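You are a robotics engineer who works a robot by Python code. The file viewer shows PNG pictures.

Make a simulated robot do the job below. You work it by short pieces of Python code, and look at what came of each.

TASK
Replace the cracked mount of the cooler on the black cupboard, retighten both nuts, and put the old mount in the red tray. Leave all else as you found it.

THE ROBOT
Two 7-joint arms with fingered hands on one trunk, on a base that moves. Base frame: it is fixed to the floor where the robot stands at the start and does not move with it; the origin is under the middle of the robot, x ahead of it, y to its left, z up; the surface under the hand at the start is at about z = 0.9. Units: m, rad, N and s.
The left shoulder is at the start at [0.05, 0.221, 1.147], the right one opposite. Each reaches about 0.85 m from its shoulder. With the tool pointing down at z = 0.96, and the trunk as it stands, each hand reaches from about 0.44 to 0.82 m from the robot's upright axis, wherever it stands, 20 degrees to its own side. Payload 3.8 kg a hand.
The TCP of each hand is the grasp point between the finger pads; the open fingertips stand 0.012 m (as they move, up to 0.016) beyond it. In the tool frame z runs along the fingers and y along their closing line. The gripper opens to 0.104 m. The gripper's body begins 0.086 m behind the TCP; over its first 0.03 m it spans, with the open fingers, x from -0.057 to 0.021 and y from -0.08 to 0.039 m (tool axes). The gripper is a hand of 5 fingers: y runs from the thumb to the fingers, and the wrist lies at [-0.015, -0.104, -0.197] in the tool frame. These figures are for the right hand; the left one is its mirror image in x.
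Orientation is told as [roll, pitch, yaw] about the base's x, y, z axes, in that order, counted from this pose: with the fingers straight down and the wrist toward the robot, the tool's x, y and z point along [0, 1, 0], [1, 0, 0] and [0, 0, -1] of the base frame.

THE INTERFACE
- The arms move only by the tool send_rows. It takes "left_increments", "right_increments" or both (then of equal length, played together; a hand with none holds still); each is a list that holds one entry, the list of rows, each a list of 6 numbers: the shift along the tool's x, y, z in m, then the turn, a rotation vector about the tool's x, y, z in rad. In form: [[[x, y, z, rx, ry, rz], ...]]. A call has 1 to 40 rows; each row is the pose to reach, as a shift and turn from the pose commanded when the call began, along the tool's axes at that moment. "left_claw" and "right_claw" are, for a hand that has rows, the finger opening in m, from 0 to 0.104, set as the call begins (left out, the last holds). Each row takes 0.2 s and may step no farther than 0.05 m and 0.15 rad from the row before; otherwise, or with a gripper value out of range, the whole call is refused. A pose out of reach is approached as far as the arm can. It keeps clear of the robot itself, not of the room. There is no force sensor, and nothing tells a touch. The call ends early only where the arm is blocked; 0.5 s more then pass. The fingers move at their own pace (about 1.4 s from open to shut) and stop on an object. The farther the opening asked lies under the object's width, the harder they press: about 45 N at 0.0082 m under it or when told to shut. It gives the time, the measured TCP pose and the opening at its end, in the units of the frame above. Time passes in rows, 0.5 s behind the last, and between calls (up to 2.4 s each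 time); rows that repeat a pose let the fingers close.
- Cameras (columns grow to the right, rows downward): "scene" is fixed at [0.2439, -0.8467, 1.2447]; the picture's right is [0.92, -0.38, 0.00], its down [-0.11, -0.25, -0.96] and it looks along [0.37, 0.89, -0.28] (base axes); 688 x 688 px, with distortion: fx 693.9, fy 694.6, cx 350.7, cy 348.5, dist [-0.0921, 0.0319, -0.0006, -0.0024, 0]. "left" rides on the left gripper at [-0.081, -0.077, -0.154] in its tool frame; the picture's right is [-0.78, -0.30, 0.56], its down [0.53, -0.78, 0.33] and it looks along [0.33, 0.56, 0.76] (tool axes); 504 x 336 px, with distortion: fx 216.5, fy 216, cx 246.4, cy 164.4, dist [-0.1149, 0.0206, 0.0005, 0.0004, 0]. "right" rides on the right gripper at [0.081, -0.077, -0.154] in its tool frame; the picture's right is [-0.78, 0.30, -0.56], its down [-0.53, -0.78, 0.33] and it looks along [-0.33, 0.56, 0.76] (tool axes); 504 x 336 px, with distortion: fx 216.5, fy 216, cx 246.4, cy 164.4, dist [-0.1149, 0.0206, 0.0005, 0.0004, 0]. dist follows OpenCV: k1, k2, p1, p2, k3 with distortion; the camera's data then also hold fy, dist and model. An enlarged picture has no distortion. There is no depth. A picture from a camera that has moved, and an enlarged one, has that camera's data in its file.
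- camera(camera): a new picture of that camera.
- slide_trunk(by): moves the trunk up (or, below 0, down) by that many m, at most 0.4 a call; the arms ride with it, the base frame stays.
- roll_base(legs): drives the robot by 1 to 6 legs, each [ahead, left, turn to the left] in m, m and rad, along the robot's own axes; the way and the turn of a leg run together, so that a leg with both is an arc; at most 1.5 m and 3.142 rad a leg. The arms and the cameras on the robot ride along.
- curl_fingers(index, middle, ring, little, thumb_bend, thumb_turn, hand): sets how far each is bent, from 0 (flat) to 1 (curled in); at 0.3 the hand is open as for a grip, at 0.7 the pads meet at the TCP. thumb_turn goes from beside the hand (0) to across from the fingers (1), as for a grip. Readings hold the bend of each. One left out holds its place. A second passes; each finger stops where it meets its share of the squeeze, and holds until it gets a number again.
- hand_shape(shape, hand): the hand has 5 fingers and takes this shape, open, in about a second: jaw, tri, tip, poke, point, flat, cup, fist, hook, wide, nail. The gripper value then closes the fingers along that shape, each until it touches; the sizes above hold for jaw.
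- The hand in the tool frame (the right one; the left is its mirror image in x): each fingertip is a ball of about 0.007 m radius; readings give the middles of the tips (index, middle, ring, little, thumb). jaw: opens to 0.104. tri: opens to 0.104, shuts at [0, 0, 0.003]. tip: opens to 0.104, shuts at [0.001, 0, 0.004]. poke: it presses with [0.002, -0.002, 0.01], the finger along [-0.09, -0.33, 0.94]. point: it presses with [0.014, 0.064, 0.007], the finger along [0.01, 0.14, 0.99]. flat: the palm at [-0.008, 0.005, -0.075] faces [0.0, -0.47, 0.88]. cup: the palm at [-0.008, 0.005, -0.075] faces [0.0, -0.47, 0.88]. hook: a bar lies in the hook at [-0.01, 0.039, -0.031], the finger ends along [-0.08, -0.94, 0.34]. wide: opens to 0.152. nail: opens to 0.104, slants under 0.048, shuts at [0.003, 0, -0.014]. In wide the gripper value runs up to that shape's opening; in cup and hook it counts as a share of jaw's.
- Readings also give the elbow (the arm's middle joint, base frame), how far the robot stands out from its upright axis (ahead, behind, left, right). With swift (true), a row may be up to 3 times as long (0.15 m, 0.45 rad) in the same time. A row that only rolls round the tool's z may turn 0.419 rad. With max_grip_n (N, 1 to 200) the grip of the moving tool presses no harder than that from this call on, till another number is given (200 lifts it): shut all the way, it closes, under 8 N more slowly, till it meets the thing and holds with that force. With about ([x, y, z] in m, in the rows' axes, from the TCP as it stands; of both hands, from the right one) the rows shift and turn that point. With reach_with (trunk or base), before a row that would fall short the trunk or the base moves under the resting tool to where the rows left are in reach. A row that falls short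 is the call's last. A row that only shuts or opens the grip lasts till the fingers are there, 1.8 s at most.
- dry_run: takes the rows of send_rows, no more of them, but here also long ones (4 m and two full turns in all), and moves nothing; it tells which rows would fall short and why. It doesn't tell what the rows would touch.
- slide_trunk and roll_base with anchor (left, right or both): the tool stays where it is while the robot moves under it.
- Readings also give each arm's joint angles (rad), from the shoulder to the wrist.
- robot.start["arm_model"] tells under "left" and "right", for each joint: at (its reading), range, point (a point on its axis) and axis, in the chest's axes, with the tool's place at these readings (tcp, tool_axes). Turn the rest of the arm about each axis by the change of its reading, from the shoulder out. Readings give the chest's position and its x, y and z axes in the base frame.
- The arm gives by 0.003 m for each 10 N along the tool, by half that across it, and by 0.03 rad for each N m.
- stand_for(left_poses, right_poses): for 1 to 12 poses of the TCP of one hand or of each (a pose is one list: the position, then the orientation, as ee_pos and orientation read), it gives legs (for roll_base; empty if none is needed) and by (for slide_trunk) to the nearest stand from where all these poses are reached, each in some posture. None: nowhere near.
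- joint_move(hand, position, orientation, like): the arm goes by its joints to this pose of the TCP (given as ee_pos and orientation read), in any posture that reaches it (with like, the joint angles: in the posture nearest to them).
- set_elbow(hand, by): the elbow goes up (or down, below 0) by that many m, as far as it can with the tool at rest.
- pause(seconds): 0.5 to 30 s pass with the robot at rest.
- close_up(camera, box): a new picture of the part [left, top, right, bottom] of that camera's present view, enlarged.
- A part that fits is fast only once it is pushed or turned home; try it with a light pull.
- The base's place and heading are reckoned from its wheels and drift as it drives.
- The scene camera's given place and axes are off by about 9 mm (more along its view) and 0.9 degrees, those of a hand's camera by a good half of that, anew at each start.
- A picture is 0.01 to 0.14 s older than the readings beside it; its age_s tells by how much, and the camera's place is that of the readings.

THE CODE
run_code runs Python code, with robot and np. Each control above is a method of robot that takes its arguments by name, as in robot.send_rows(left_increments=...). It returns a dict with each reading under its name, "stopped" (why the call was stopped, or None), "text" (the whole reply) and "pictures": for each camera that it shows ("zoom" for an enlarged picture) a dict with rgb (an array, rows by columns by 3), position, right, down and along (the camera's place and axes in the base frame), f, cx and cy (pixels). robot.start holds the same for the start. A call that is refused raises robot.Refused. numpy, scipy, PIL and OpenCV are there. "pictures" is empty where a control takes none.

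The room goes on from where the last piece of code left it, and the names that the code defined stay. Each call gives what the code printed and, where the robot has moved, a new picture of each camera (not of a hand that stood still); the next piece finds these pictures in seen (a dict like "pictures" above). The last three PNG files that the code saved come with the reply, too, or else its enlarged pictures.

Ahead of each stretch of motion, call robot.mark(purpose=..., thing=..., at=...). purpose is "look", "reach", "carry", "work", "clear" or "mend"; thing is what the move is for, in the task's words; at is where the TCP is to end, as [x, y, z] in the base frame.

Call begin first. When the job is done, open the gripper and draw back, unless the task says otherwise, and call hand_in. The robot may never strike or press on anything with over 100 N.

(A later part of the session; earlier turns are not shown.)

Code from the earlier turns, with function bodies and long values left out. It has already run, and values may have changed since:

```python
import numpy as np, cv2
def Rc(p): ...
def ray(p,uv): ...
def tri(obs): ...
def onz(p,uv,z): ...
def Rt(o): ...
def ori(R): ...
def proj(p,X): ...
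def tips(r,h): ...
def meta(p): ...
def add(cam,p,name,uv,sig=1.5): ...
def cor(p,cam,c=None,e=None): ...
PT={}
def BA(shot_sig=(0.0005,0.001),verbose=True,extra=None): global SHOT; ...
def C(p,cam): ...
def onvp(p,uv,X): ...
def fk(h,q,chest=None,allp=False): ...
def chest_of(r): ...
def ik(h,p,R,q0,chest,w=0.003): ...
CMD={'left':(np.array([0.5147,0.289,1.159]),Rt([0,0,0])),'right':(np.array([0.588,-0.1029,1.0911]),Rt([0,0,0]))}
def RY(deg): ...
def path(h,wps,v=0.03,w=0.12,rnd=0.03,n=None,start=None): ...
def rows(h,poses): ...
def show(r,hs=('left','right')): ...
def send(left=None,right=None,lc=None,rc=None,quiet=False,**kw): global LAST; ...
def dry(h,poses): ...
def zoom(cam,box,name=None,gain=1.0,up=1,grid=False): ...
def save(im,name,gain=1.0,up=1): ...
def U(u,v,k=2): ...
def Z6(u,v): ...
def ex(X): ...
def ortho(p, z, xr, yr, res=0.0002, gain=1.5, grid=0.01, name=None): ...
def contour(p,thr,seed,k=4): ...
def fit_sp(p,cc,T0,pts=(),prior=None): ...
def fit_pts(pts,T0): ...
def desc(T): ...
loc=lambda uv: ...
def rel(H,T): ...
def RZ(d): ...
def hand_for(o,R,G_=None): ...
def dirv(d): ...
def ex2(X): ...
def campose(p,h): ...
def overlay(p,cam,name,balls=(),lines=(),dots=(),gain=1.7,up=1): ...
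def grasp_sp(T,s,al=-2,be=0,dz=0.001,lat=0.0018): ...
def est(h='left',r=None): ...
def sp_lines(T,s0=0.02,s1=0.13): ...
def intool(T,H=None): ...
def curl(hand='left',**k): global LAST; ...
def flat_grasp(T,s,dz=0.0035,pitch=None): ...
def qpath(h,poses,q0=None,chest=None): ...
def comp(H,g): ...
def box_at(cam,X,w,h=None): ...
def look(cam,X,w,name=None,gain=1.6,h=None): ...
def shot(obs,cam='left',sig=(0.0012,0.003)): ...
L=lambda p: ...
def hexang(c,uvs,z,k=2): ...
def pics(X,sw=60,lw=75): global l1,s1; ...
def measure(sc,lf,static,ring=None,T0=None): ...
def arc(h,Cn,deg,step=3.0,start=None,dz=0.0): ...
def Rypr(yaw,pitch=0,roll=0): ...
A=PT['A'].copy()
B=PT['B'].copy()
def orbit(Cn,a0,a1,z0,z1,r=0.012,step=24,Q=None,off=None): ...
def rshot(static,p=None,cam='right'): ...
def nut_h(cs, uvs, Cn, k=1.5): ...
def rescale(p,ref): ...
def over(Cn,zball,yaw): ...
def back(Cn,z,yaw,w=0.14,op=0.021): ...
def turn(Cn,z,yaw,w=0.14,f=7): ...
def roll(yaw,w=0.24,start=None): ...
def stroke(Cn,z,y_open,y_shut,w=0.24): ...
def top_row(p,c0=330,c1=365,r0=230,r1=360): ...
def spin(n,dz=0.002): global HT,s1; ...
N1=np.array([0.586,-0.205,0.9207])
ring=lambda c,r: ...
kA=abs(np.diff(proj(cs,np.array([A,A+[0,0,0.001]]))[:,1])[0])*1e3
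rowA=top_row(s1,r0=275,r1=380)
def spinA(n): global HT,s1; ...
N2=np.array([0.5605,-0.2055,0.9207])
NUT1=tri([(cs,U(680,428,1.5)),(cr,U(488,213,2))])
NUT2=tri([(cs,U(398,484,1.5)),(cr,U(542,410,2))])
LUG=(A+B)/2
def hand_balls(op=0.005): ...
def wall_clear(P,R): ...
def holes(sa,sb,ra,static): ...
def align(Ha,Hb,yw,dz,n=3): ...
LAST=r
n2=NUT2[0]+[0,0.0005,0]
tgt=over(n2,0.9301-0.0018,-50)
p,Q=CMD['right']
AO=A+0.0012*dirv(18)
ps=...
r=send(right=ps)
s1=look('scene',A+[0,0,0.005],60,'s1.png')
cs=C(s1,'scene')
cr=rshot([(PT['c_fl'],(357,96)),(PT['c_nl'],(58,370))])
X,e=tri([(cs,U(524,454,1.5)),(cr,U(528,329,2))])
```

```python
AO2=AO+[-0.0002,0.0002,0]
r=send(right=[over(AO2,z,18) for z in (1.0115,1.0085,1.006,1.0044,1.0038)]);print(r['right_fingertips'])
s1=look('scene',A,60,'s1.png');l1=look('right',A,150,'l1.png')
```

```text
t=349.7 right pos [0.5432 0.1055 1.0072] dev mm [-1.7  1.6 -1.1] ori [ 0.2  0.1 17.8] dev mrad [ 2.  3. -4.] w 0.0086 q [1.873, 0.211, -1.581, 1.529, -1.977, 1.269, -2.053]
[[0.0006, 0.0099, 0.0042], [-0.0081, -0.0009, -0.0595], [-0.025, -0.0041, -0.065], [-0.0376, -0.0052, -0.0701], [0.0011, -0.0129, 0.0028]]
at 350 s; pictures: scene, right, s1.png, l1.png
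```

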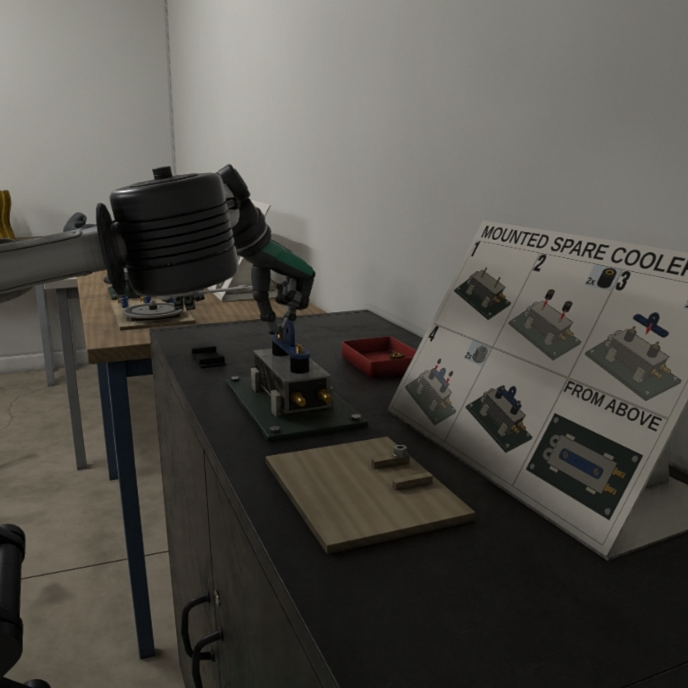

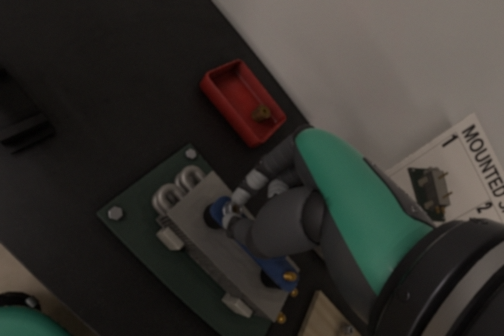

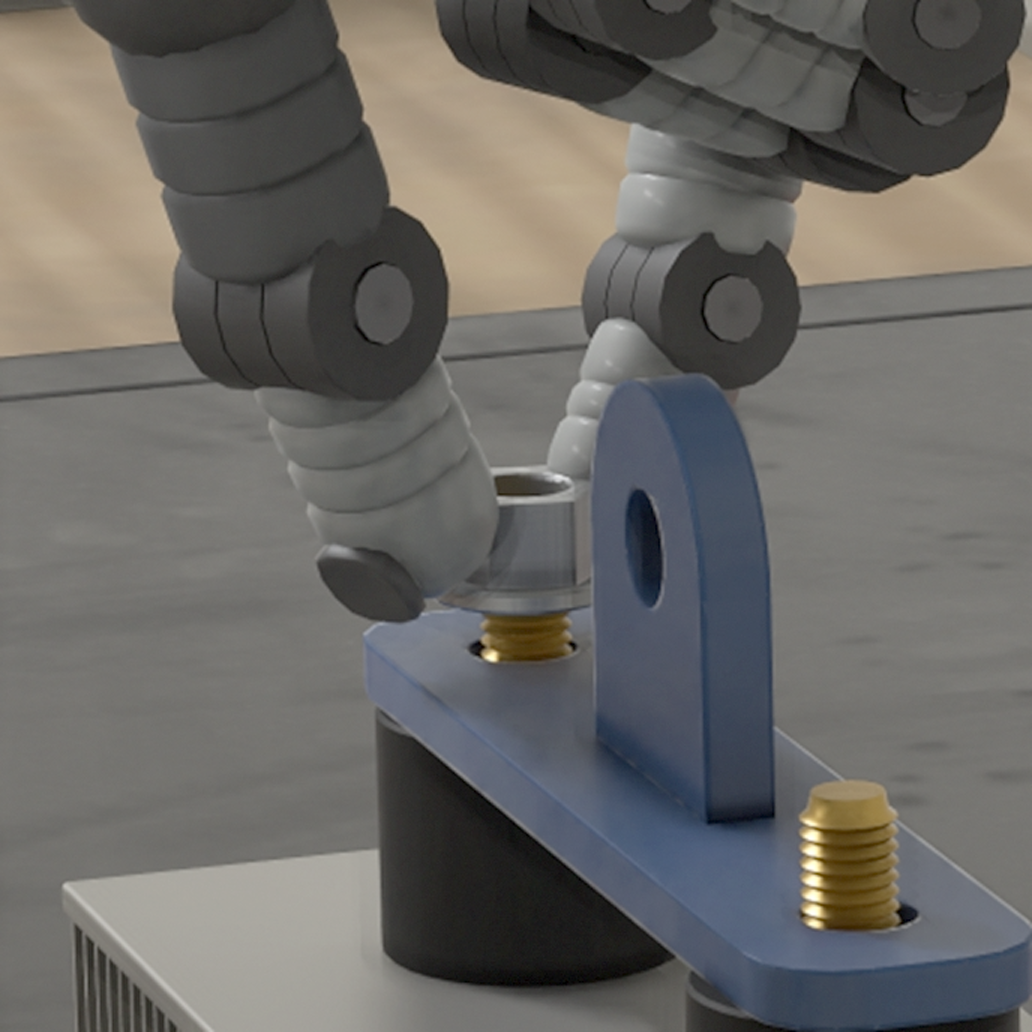

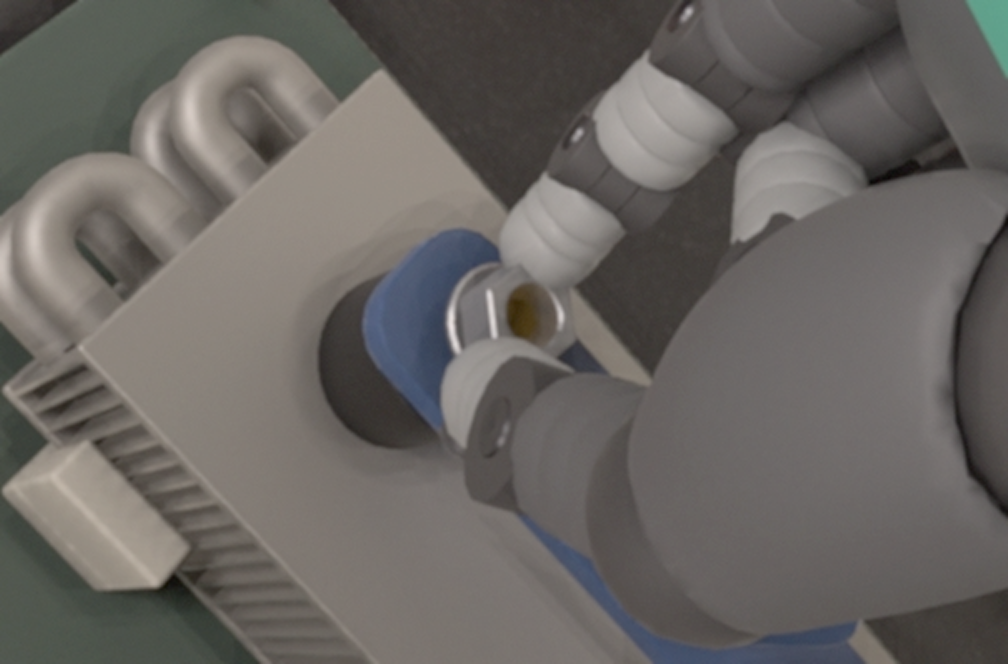

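```python
robot.mark(purpose='work',thing='screw the left nut down by hand',at=list(over(A,1.0,-62.2)[0]))
r=send(right=path('right',[over(A,1.0029,-62.2)],w=0.14));print(r['right_fingertips'])
s1=look('scene',A,60);crops=[s1['rgb'][280:480,270:430]]
def cw(Cn,z,y0,y1,w=0.24,f=7):
    """open, roll back to y0 at height z, pinch, roll clockwise to y1"""
    st=over(Cn,z,np.degrees(np.arctan2(CMD['right'][1][1,1],CMD['right'][1][0,1])))
    send(right=[st]+roll(y0,w,st),rc=0.021,quiet=True)
    r=send(right=[CMD['right']]+roll(y1,w),rc=0.0,max_grip_n=f,quiet=True)
    print('t',r['t'],'yaw',round(np.degrees(r['right_orientation'][2]),1),'z',r['right_ee_pos'][2],'tips',r['right_fingertips'][0],r['right_fingertips'][4],r['stopped'])
cw(A,1.0030,57.8,-62.2)
s1=look('scene',A,60,'s1.png');crops.append(s1['rgb'][280:480,270:430]);save(np.hstack(crops),'m.png',1.6,3)
```

```text
t=352.6 right pos [0.5431 0.1029 1.0075] dev mm [-0.9 -0.4  0.1] ori [ -0.2  -0.2 -62.2] dev mrad [-4.  1.  1.] w 0.0071 q [1.89, -0.347, -1.644, 0.777, -1.913, 1.962, -1.056]
[[0.001, 0.0109, 0.0042], [-0.0081, -0.0009, -0.0595], [-0.0251, -0.004, -0.065], [-0.0376, -0.0052, -0.0701], [0.001, -0.0132, 0.0034]]
t 360.9 yaw -62.2 z 1.0062 tips [0.0005, 0.0105, 0.0035] [-0.0003, -0.0129, 0.0018] None
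at 361 s; pictures: scene, right, s1.png, m.png
```

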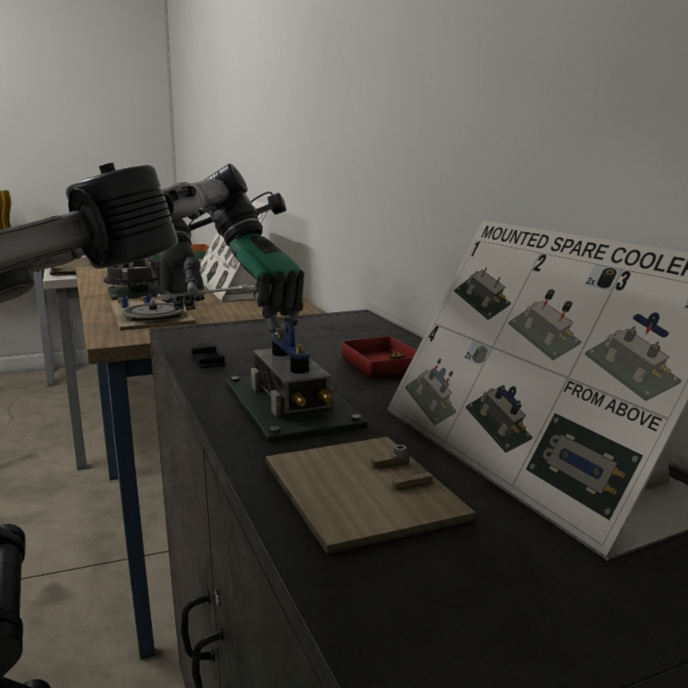

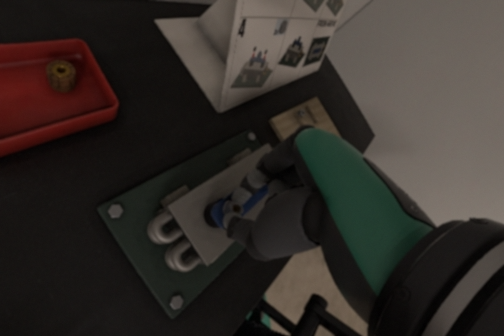

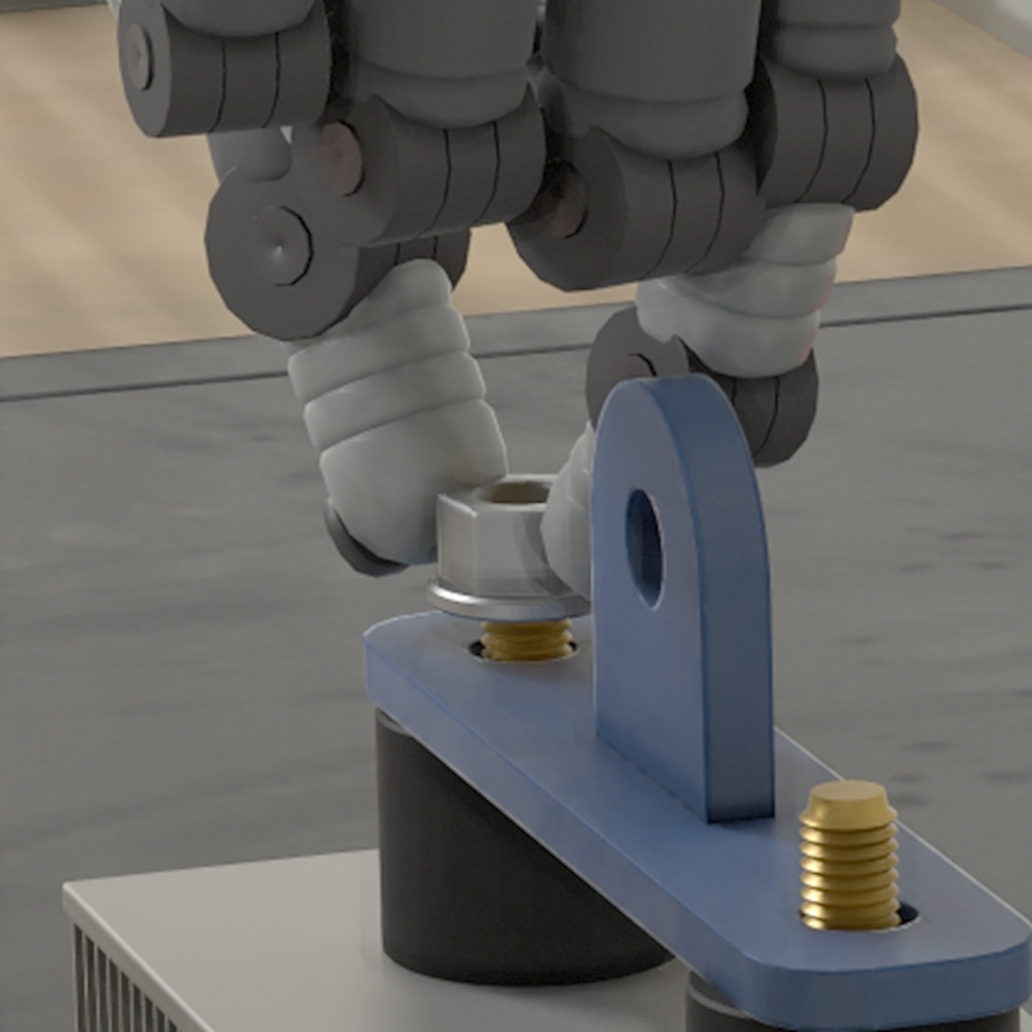

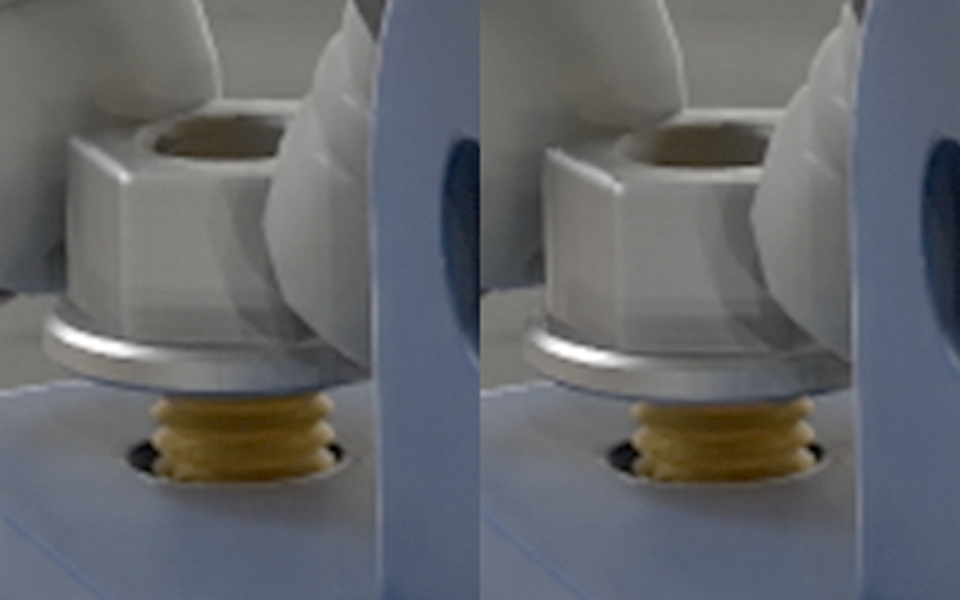

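```python
def htA(p): return -0.24e-3+(rowA-top_row(p,c0=346,c1=360,r0=285,r1=380))/kA
HT=htA(s1);print(HT)
def downA(n):
    global HT,s1
    for k in range(n):
        cw(A,max(0.9997,A[2]+HT-0.0021),57.8,-62.2)
        s1=look('scene',A,60);h=htA(s1)
        print('height',round(h*1e3,2));crops.append(s1['rgb'][280:480,270:430])
        d=HT-h;HT=h
        if not 0.00025<d<0.0006 or LAST['stopped']: break
crops=[];downA(5);save(np.hstack(crops),'m.png',1.6,1.5)
```

```text
0.0035186252964201892
t 368.9 yaw -61.9 z 1.0067 tips [0.001, 0.0109, 0.0043] [0.0004, -0.0122, 0.003] None
height 3.09
t 377.0 yaw -62.3 z 1.0059 tips [0.0017, 0.0102, 0.0041] [0.0001, -0.0126, 0.0032] None
height 2.69
t 384.3 yaw -62.3 z 1.0055 tips [0.0018, 0.0109, 0.0029] [0.0008, -0.0118, 0.0035] None
height 2.24
t 391.6 yaw -62.5 z 1.0051 tips [0.0014, 0.0108, 0.004] [0.0008, -0.0129, 0.0031] None
height 1.88
t 399.5 yaw -62.2 z 1.0056 tips [0.0008, 0.0111, 0.0041] [-0.0011, -0.0128, 0.0032] None
height 1.48
at 400 s; pictures: scene, right, m.png
```

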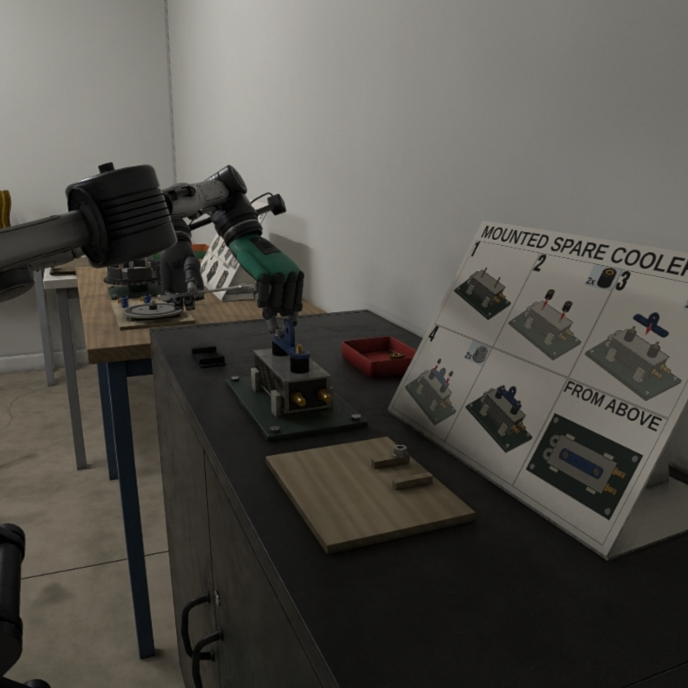

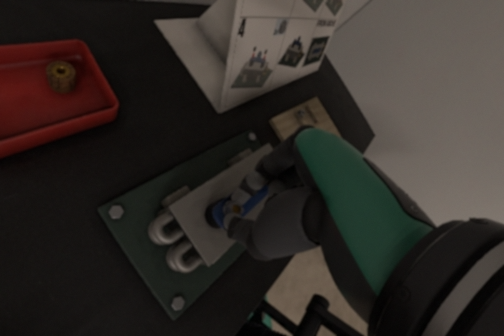

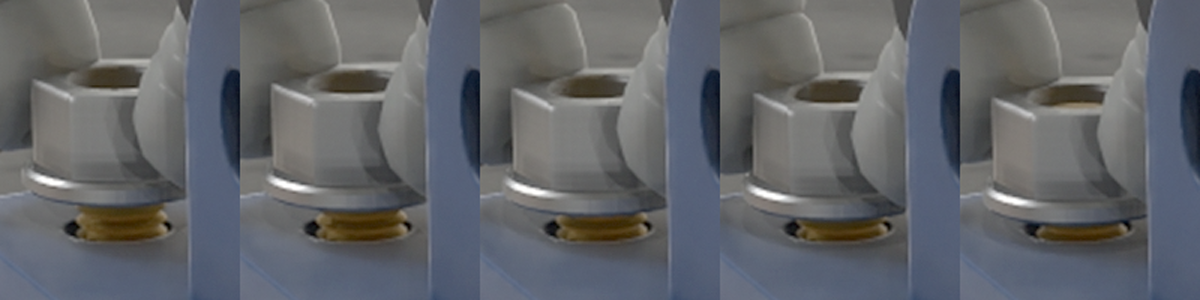

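```python
crops=[];downA(5);save(np.hstack(crops),'m.png',1.6,1.5);l1=look('right',A,120,'l1.png')
```

```text
t 406.5 yaw -62.4 z 1.0046 tips [0.0009, 0.0101, 0.0043] [-0.0013, -0.0135, 0.003] None
height 1.1
t 414.1 yaw -62.3 z 1.0063 tips [0.0012, 0.0108, 0.0043] [-0.0001, -0.0129, 0.0028] None
height 0.66
t 421.9 yaw -61.9 z 1.0042 tips [0.0011, 0.011, 0.0044] [-0.0004, -0.0125, 0.0034] None
height 0.24
t 429.8 yaw -61.9 z 1.0048 tips [0.0006, 0.0108, 0.0046] [-0.0003, -0.012, 0.003] None
height -0.2
t 436.9 yaw -62.1 z 1.0041 tips [0.0007, 0.0113, 0.0037] [0.0001, -0.0135, 0.0032] None
height -0.62
at 437 s; pictures: scene, right, m.png, l1.png
```

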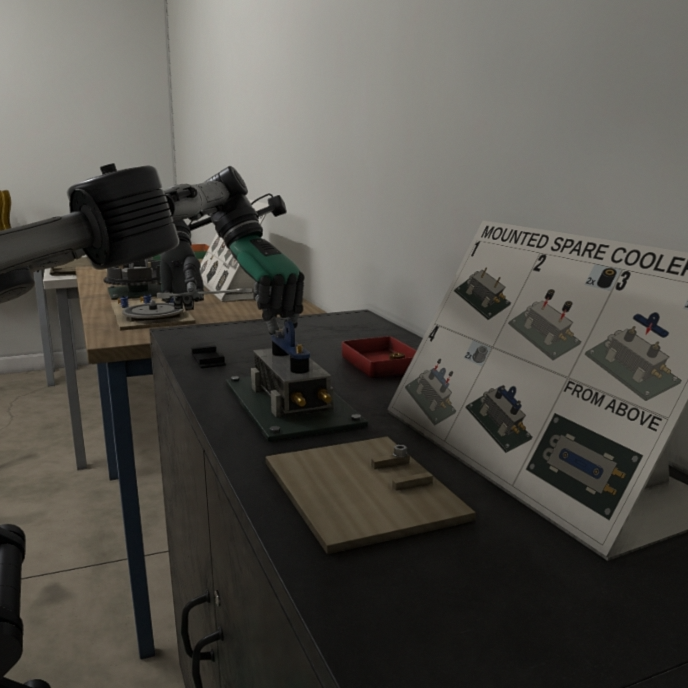

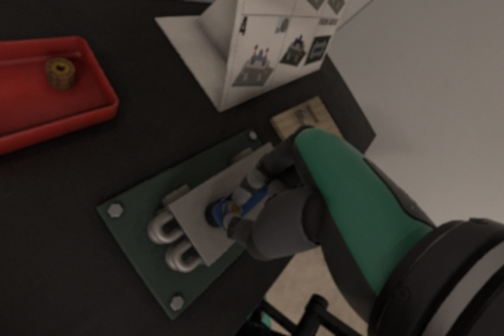

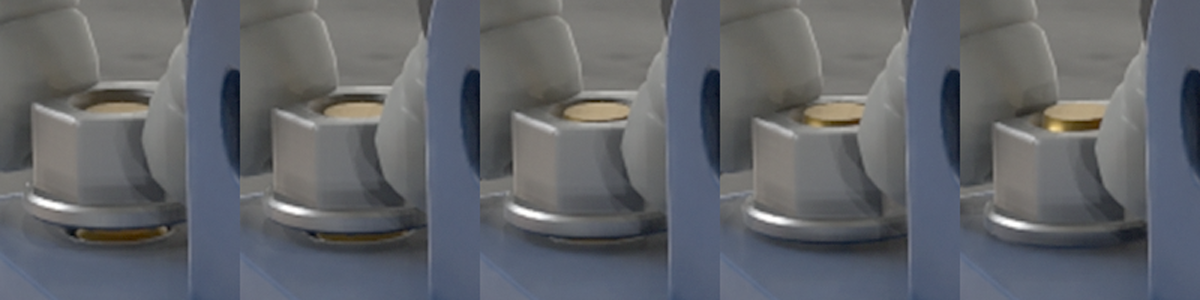

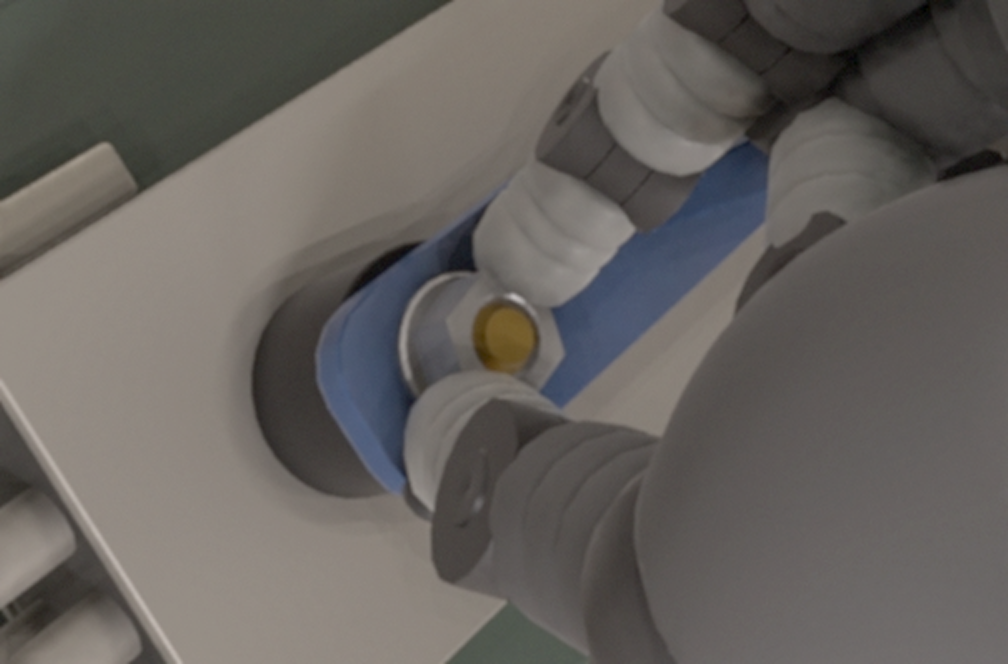

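```python
p,Q=CMD['right']
robot.mark(purpose='clear',thing='left nut, run down by hand',at=list(p+[0,0,0.03]))
r=send(right=[(p,Q),(p+[0,0,0.008],Q),(p+[0,0,0.026],Q)],rc=0.021,quiet=True)
s2=look('scene',A,60,'s2.png')
n1=NUT1[0]+[0,0.0012,0];tgt=over(n1,0.9301-0.0016,-67)
robot.mark(purpose='reach',thing='second nut on the board',at=list(tgt[0]))
ps=path('right',[(p+[0.002,-0.012,0.044],Q),over(np.array([0.565,-0.06]),1.04,-65),over(n1,0.975,-67),over(n1,0.942,-67)],v=0.04,w=0.13,rnd=0.03)+[over(n1,0.933,-67),tgt]
print(np.round([x[0] for x in ps],3))
r=send(right=ps);print(r['right_fingertips'])
s1=look('scene',N1+[-0.005,0,0.008],70,'s1.png');l1=look('right',N1+[0,0,0.008],130,'l1.png')
```

```text
[[ 0.545  0.094  1.043]
 [ 0.55   0.065  1.048]
 [ 0.555  0.027  1.047]
 [ 0.56  -0.011  1.046]
 [ 0.565 -0.049  1.044]
 [ 0.57  -0.085  1.033]
 [ 0.576 -0.12   1.017]
 [ 0.581 -0.155  1.001]
 [ 0.586 -0.189  0.986]
 [ 0.588 -0.203  0.963]
 [ 0.588 -0.203  0.946]
 [ 0.588 -0.203  0.938]
 [ 0.588 -0.203  0.933]]
t=442.0 right pos [ 0.5872 -0.2043  0.932 ] dev mm [-1.1 -1.3 -1. ] ori [ -0.1  -0.2 -66.9] dev mrad [-3. -0.  1.] w 0.0217 q [2.021, 0.506, -2.058, 1.503, -1.829, 1.602, -1.012]
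[[0.0002, 0.0177, 0.0048], [-0.009, -0.0035, -0.0472], [-0.0251, -0.0064, -0.0548], [-0.0364, -0.0093, -0.0621], [0.0007, -0.0179, 0.0031]]
at 442 s; pictures: scene, right, s2.png, s1.png, l1.png
```

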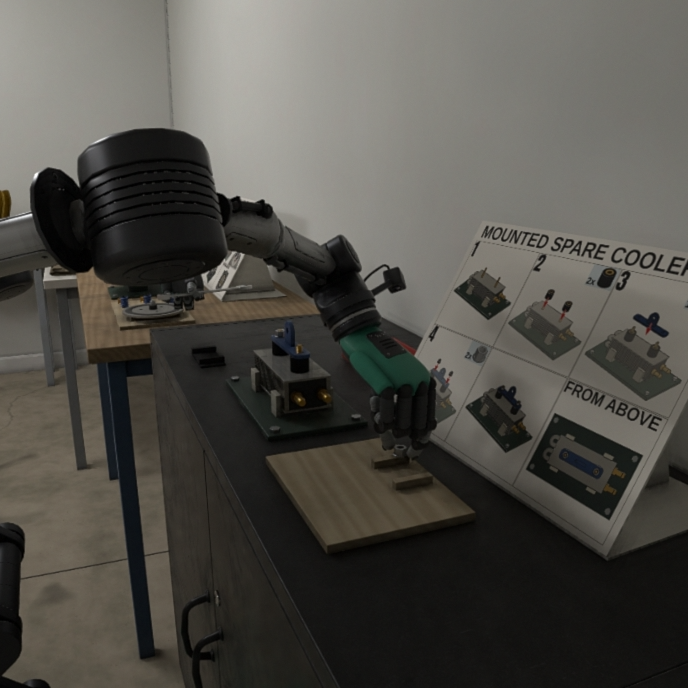

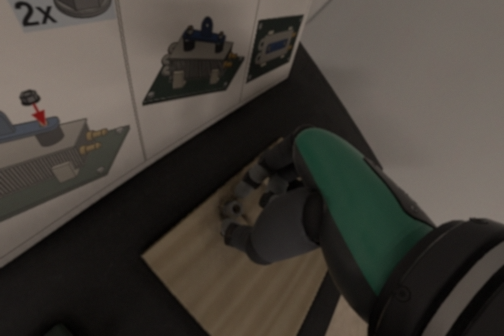

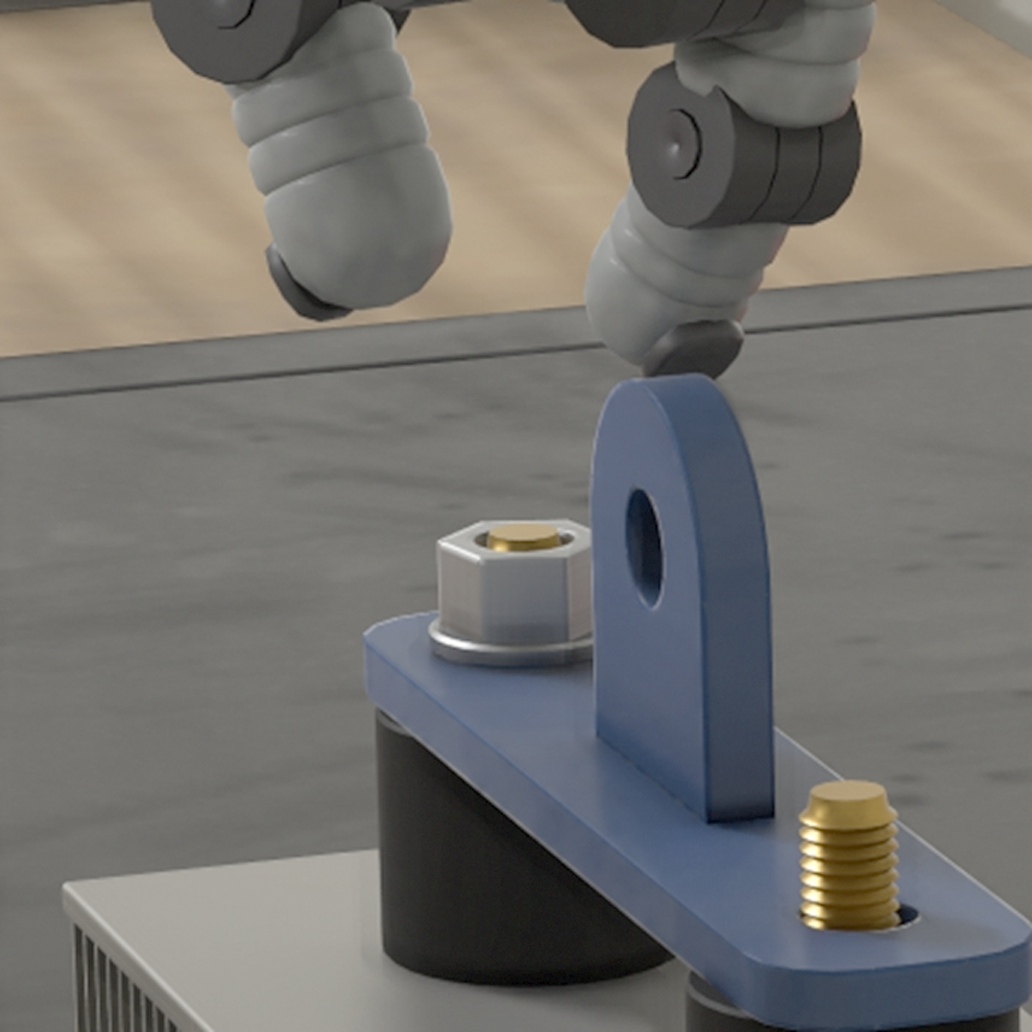

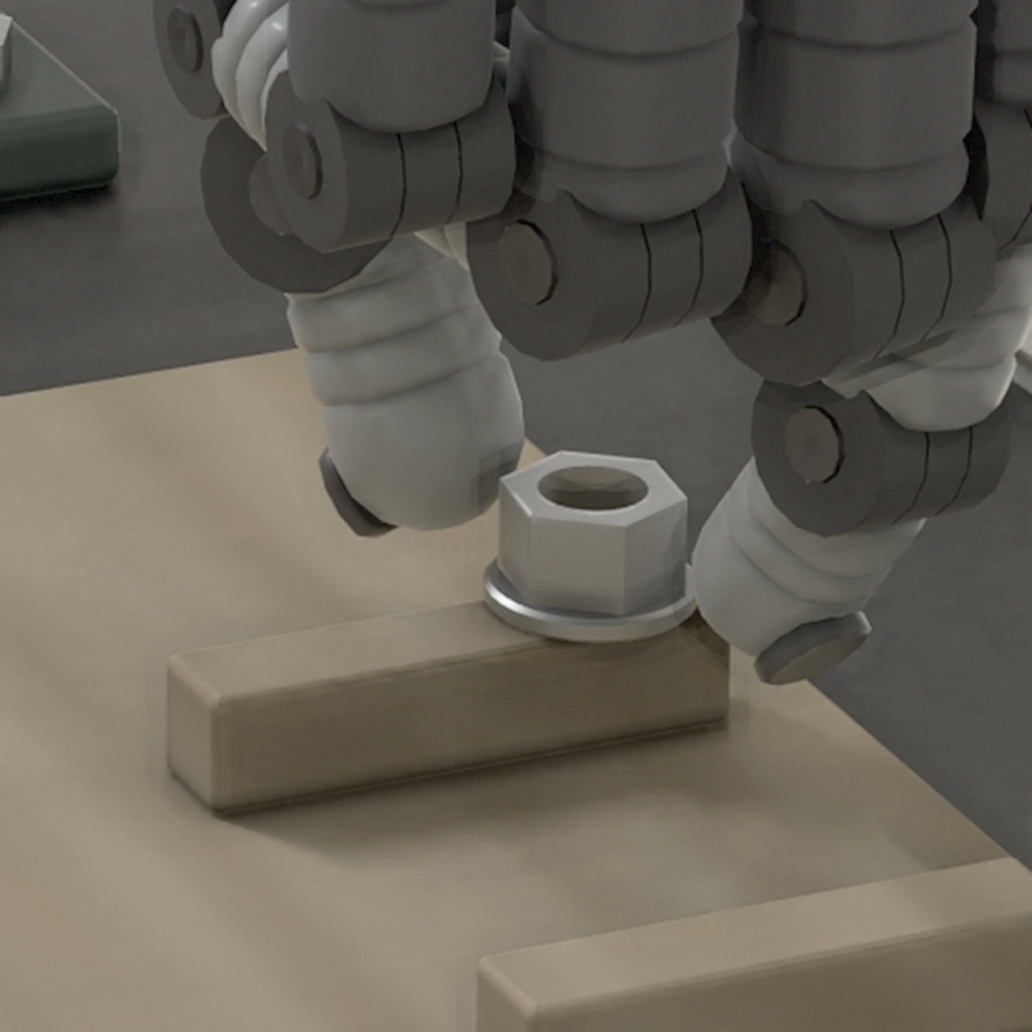

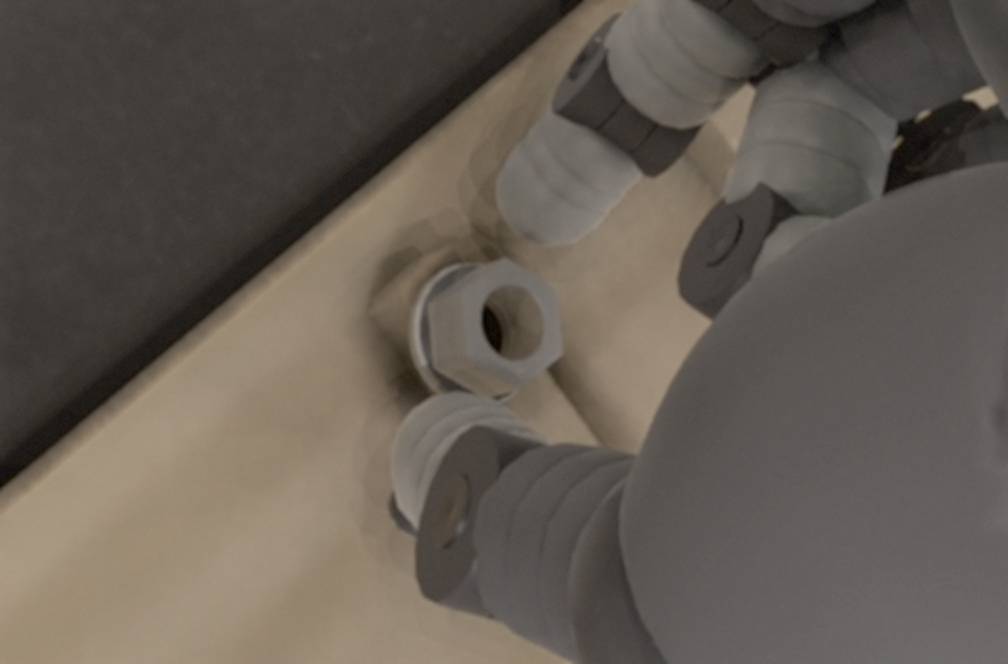

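```python
sA2=s2
nut_h(C(s2,'scene'),[(438,544),(479,560),(566,557),(482,522),(565,519)],A)
r=send(right=[CMD['right']],rc=0.0,max_grip_n=6);print(r['right_fingertips'])
p,Q=CMD['right'];BO=B+0.0011*dirv(16)
robot.mark(purpose='carry',thing='second nut, onto the right stud',at=list(over(BO,1.0038,16)[0]))
ps=[(p+[0,0,0.004],Q)]+path('right',[(p+[0,0.002,0.04],RY(-62)),over(np.array([0.555,-0.06]),1.03,-10),over(BO,1.034,14),over(BO,1.014,16)],v=0.033,w=0.135,rnd=0.02,start=(p+[0,0,0.004],Q))
print(np.round([x[0] for x in ps],3))
r=send(right=ps);print(r['right_fingertips'])
s1=look('scene',B+[0,0,0.005],60,'s1.png');l1=look('right',B+[0,0,0.008],150,'l1.png')
```

```text
hex top -0.72 mm over the stud top, angle 42.0, rms 1.3
t=443.4 right pos [ 0.5871 -0.2044  0.9321] dev mm [-1.2 -1.4 -0.9] ori [ -0.1  -0.2 -67. ] dev mrad [-3. -0.  0.] w 0.0093 q [2.021, 0.508, -2.056, 1.503, -1.829, 1.602, -1.012]
[[0.0009, 0.0109, 0.0036], [-0.0092, -0.003, -0.0516], [-0.0245, -0.0072, -0.06], [-0.0356, -0.0081, -0.0651], [-0.0002, -0.0126, 0.003]]
[[ 0.588 -0.203  0.937]
 [ 0.588 -0.202  0.95 ]
 [ 0.588 -0.198  0.971]
 [ 0.584 -0.18   0.982]
 [ 0.579 -0.161  0.99 ]
 [ 0.575 -0.142  0.999]
 [ 0.571 -0.122  1.007]
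 [ 0.566 -0.103  1.016]
 [ 0.562 -0.084  1.024]
 [ 0.557 -0.064  1.032]
 [ 0.553 -0.043  1.035]
 [ 0.549 -0.021  1.037]
 [ 0.546  0.001  1.038]
 [ 0.543  0.013  1.031]
 [ 0.543  0.014  1.018]]
t=446.9 right pos [0.5412 0.0133 1.0182] dev mm [-2.1 -0.3 -0.3] ori [ 0.  -0.2 15.9] dev mrad [ 1. -3. -2.] w 0.0082 q [2.084, 0.471, -1.803, 1.751, -1.829, 1.117, -2.026]
[[0.0009, 0.0109, 0.0036], [-0.0096, -0.0019, -0.0592], [-0.0247, -0.005, -0.0646], [-0.037, -0.0044, -0.0712], [0.0, -0.0122, 0.0023]]
at 447 s; pictures: scene, right, s1.png, l1.png
```

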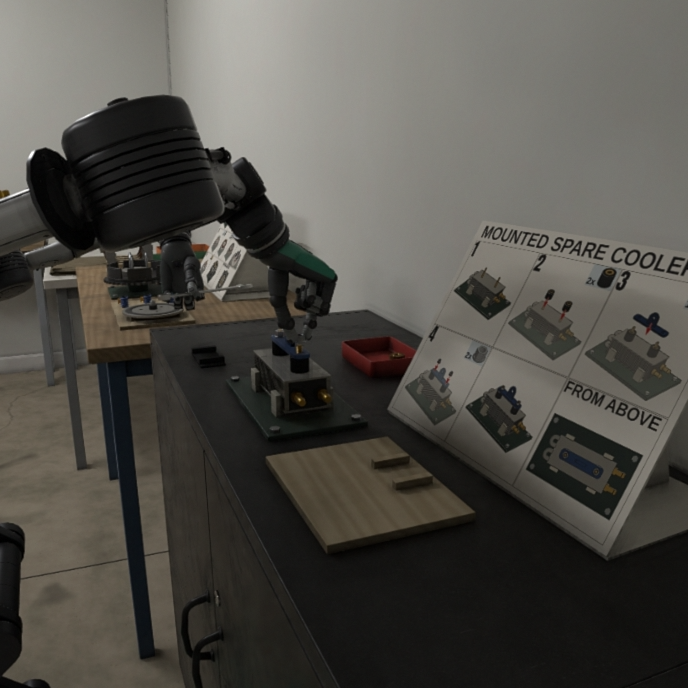

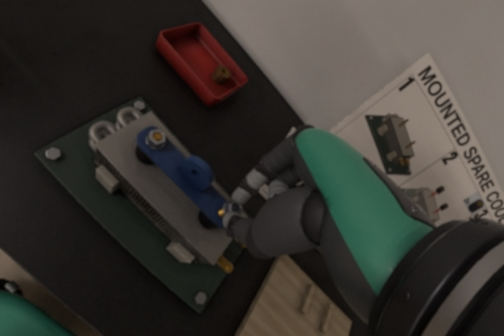

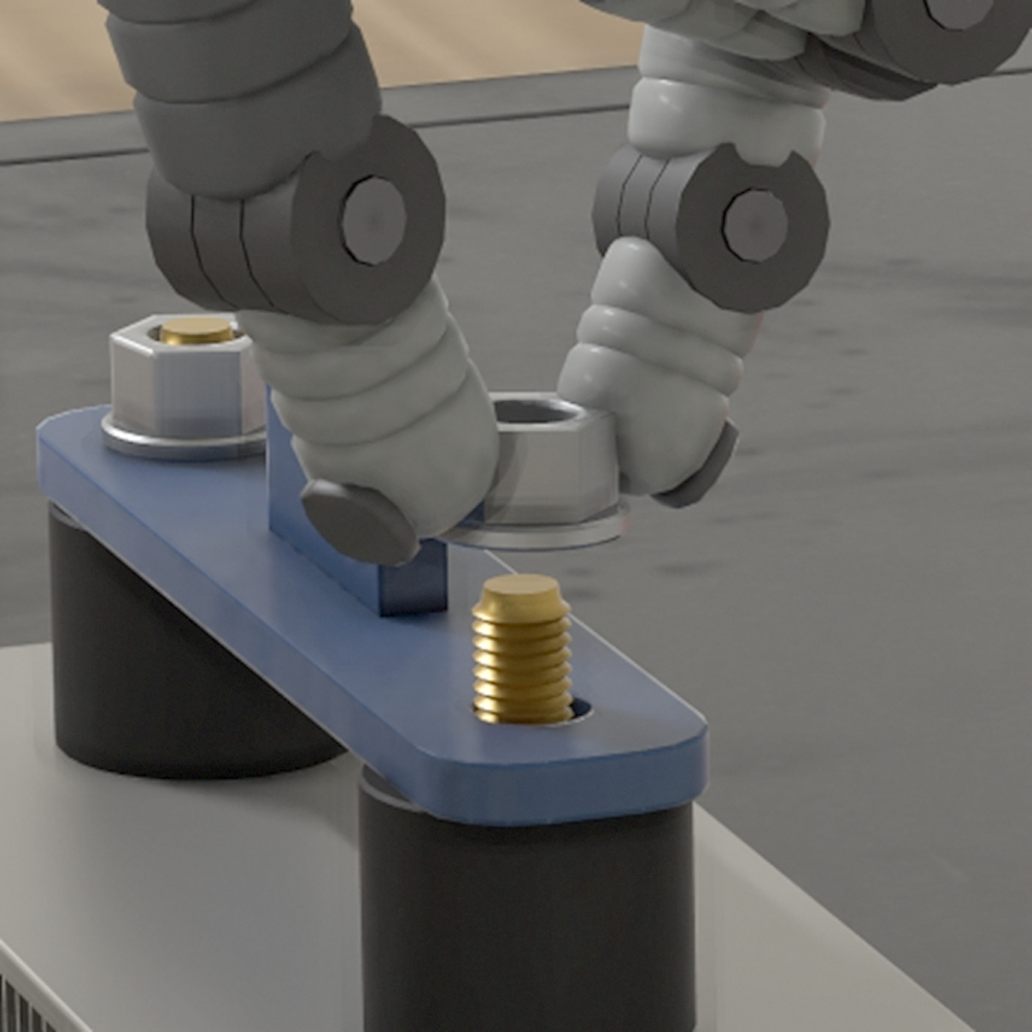

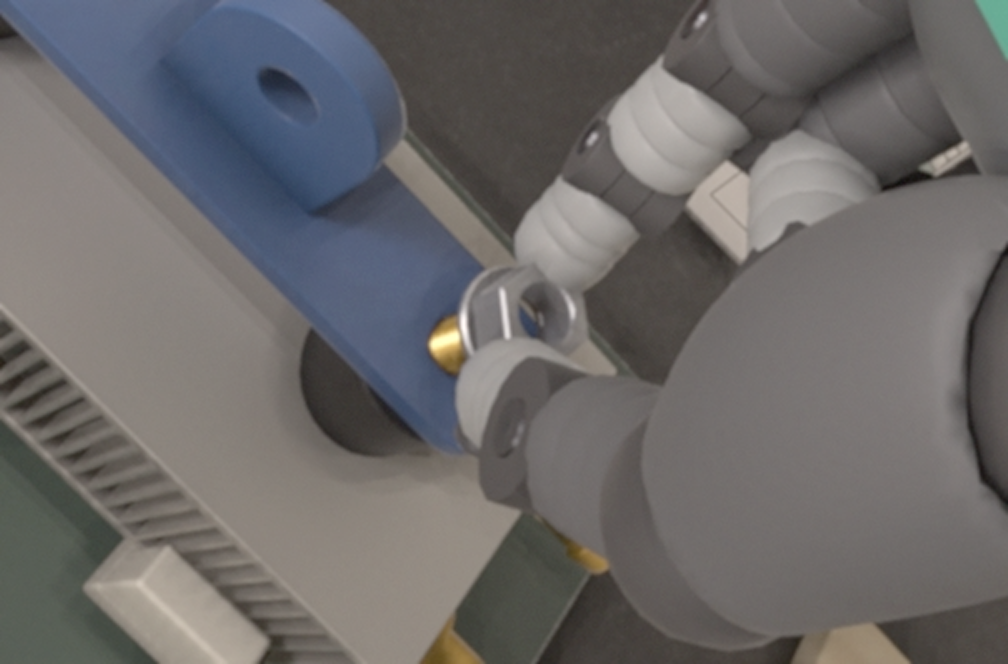

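```python
cs=C(s1,'scene')
print((proj(C(l1,'right'),np.r_[B[:2],0.9915])+.5)*2-.5)
l2=look('right',A,100,'l2.png');print((proj(C(l2,'right'),A)+.5)*2-.5)
X,e=tri([(cs,U(527,410,1.5)),(C(l1,'right'),U(546,314,2))]);print((X-B)*1e3,e)
overlay(l1,'right','o.png',lines=[ring(np.r_[B[:2],0.9915],0.004),ring(X,0.0045),ring(X-[0,0,0.0085],0.0085)],up=2)
```

```text
[[454.3856 345.4345]]
[[528.3756 348.9889]]
[ 0.7801 -0.2948 14.591 ] [0.0, 0.0]
at 447 s; pictures: l2.png, o.png
```

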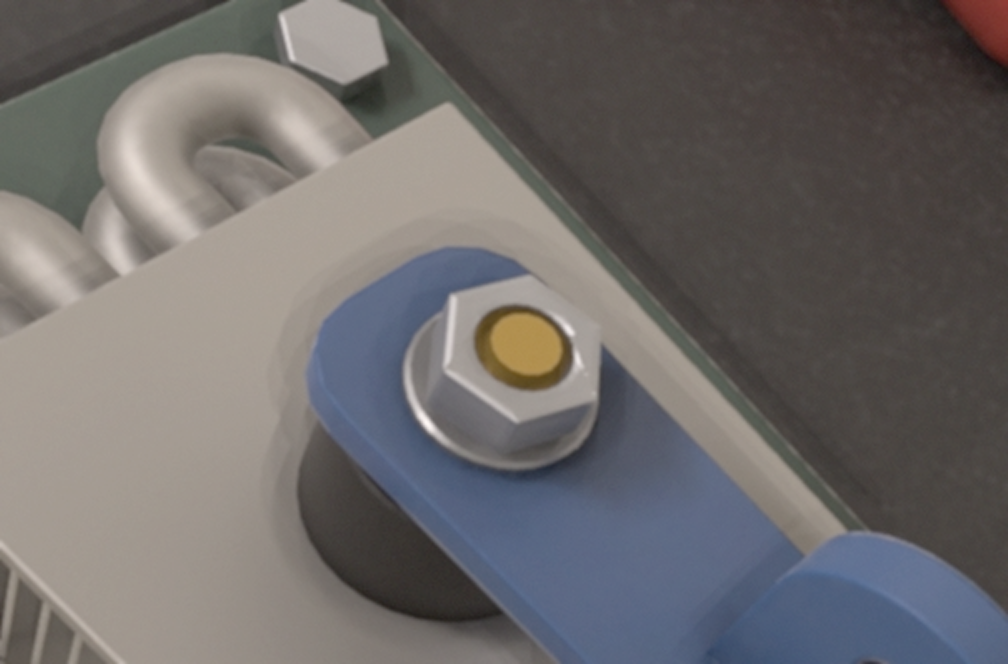

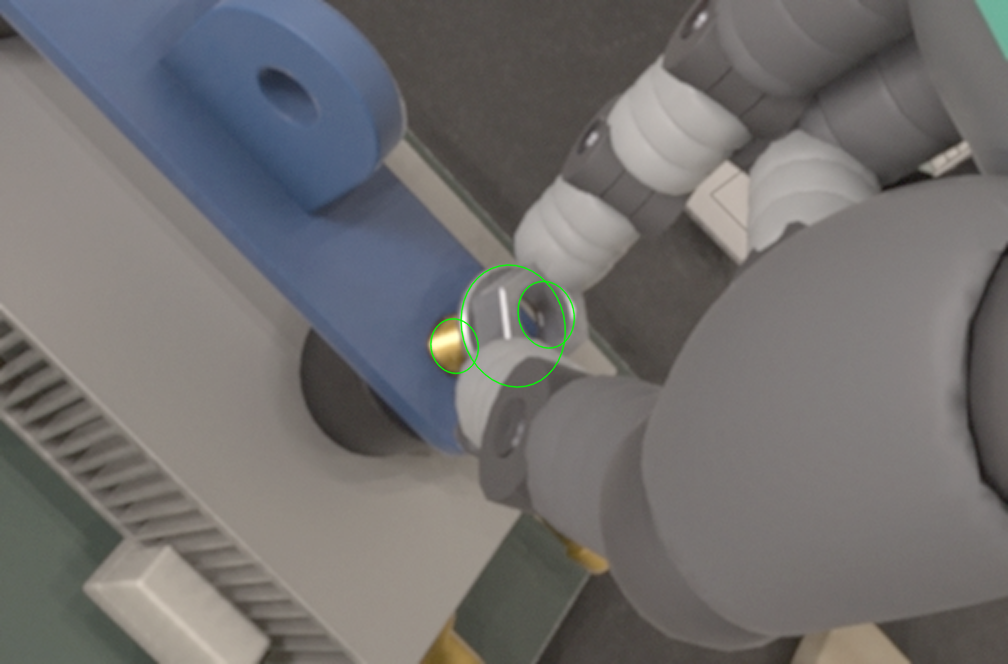

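```python
BO2=BO+[-0.0006,0.0002,0]
r=send(right=[over(BO2,z,16) for z in (1.0125,1.0095,1.0068,1.0047,1.0035)]);print(r['right_fingertips'])
s1=look('scene',B,60,'s1.png');l1=look('right',B,150,'l1.png')
dry('right',path('right',[over(B,1.003,-66),over(B,1.003,54),over(B,1.0,-66)],w=0.3))
```

```text
t=448.2 right pos [0.5403 0.0131 1.0079] dev mm [-2.4 -0.7 -0.1] ori [ 0.2 -0.1 16.1] dev mrad [ 3. -0.  2.] w 0.0078 q [2.068, 0.473, -1.813, 1.756, -1.85, 1.101, -2.021]
[[0.0009, 0.0109, 0.0036], [-0.0096, -0.0019, -0.0592], [-0.0247, -0.005, -0.0646], [-0.037, -0.0044, -0.0712], [0.0006, -0.0133, 0.0024]]
every row is in reach
right fingertips at the last pose, as now bent (base frame): [[0.546, 0.003, 1.0], [0.532, 0.011, 1.063], [0.516, 0.007, 1.069], [0.505, 0.002, 1.075], [0.536, 0.025, 1.001]]
at 448 s; pictures: scene, right, s1.png, l1.png
```

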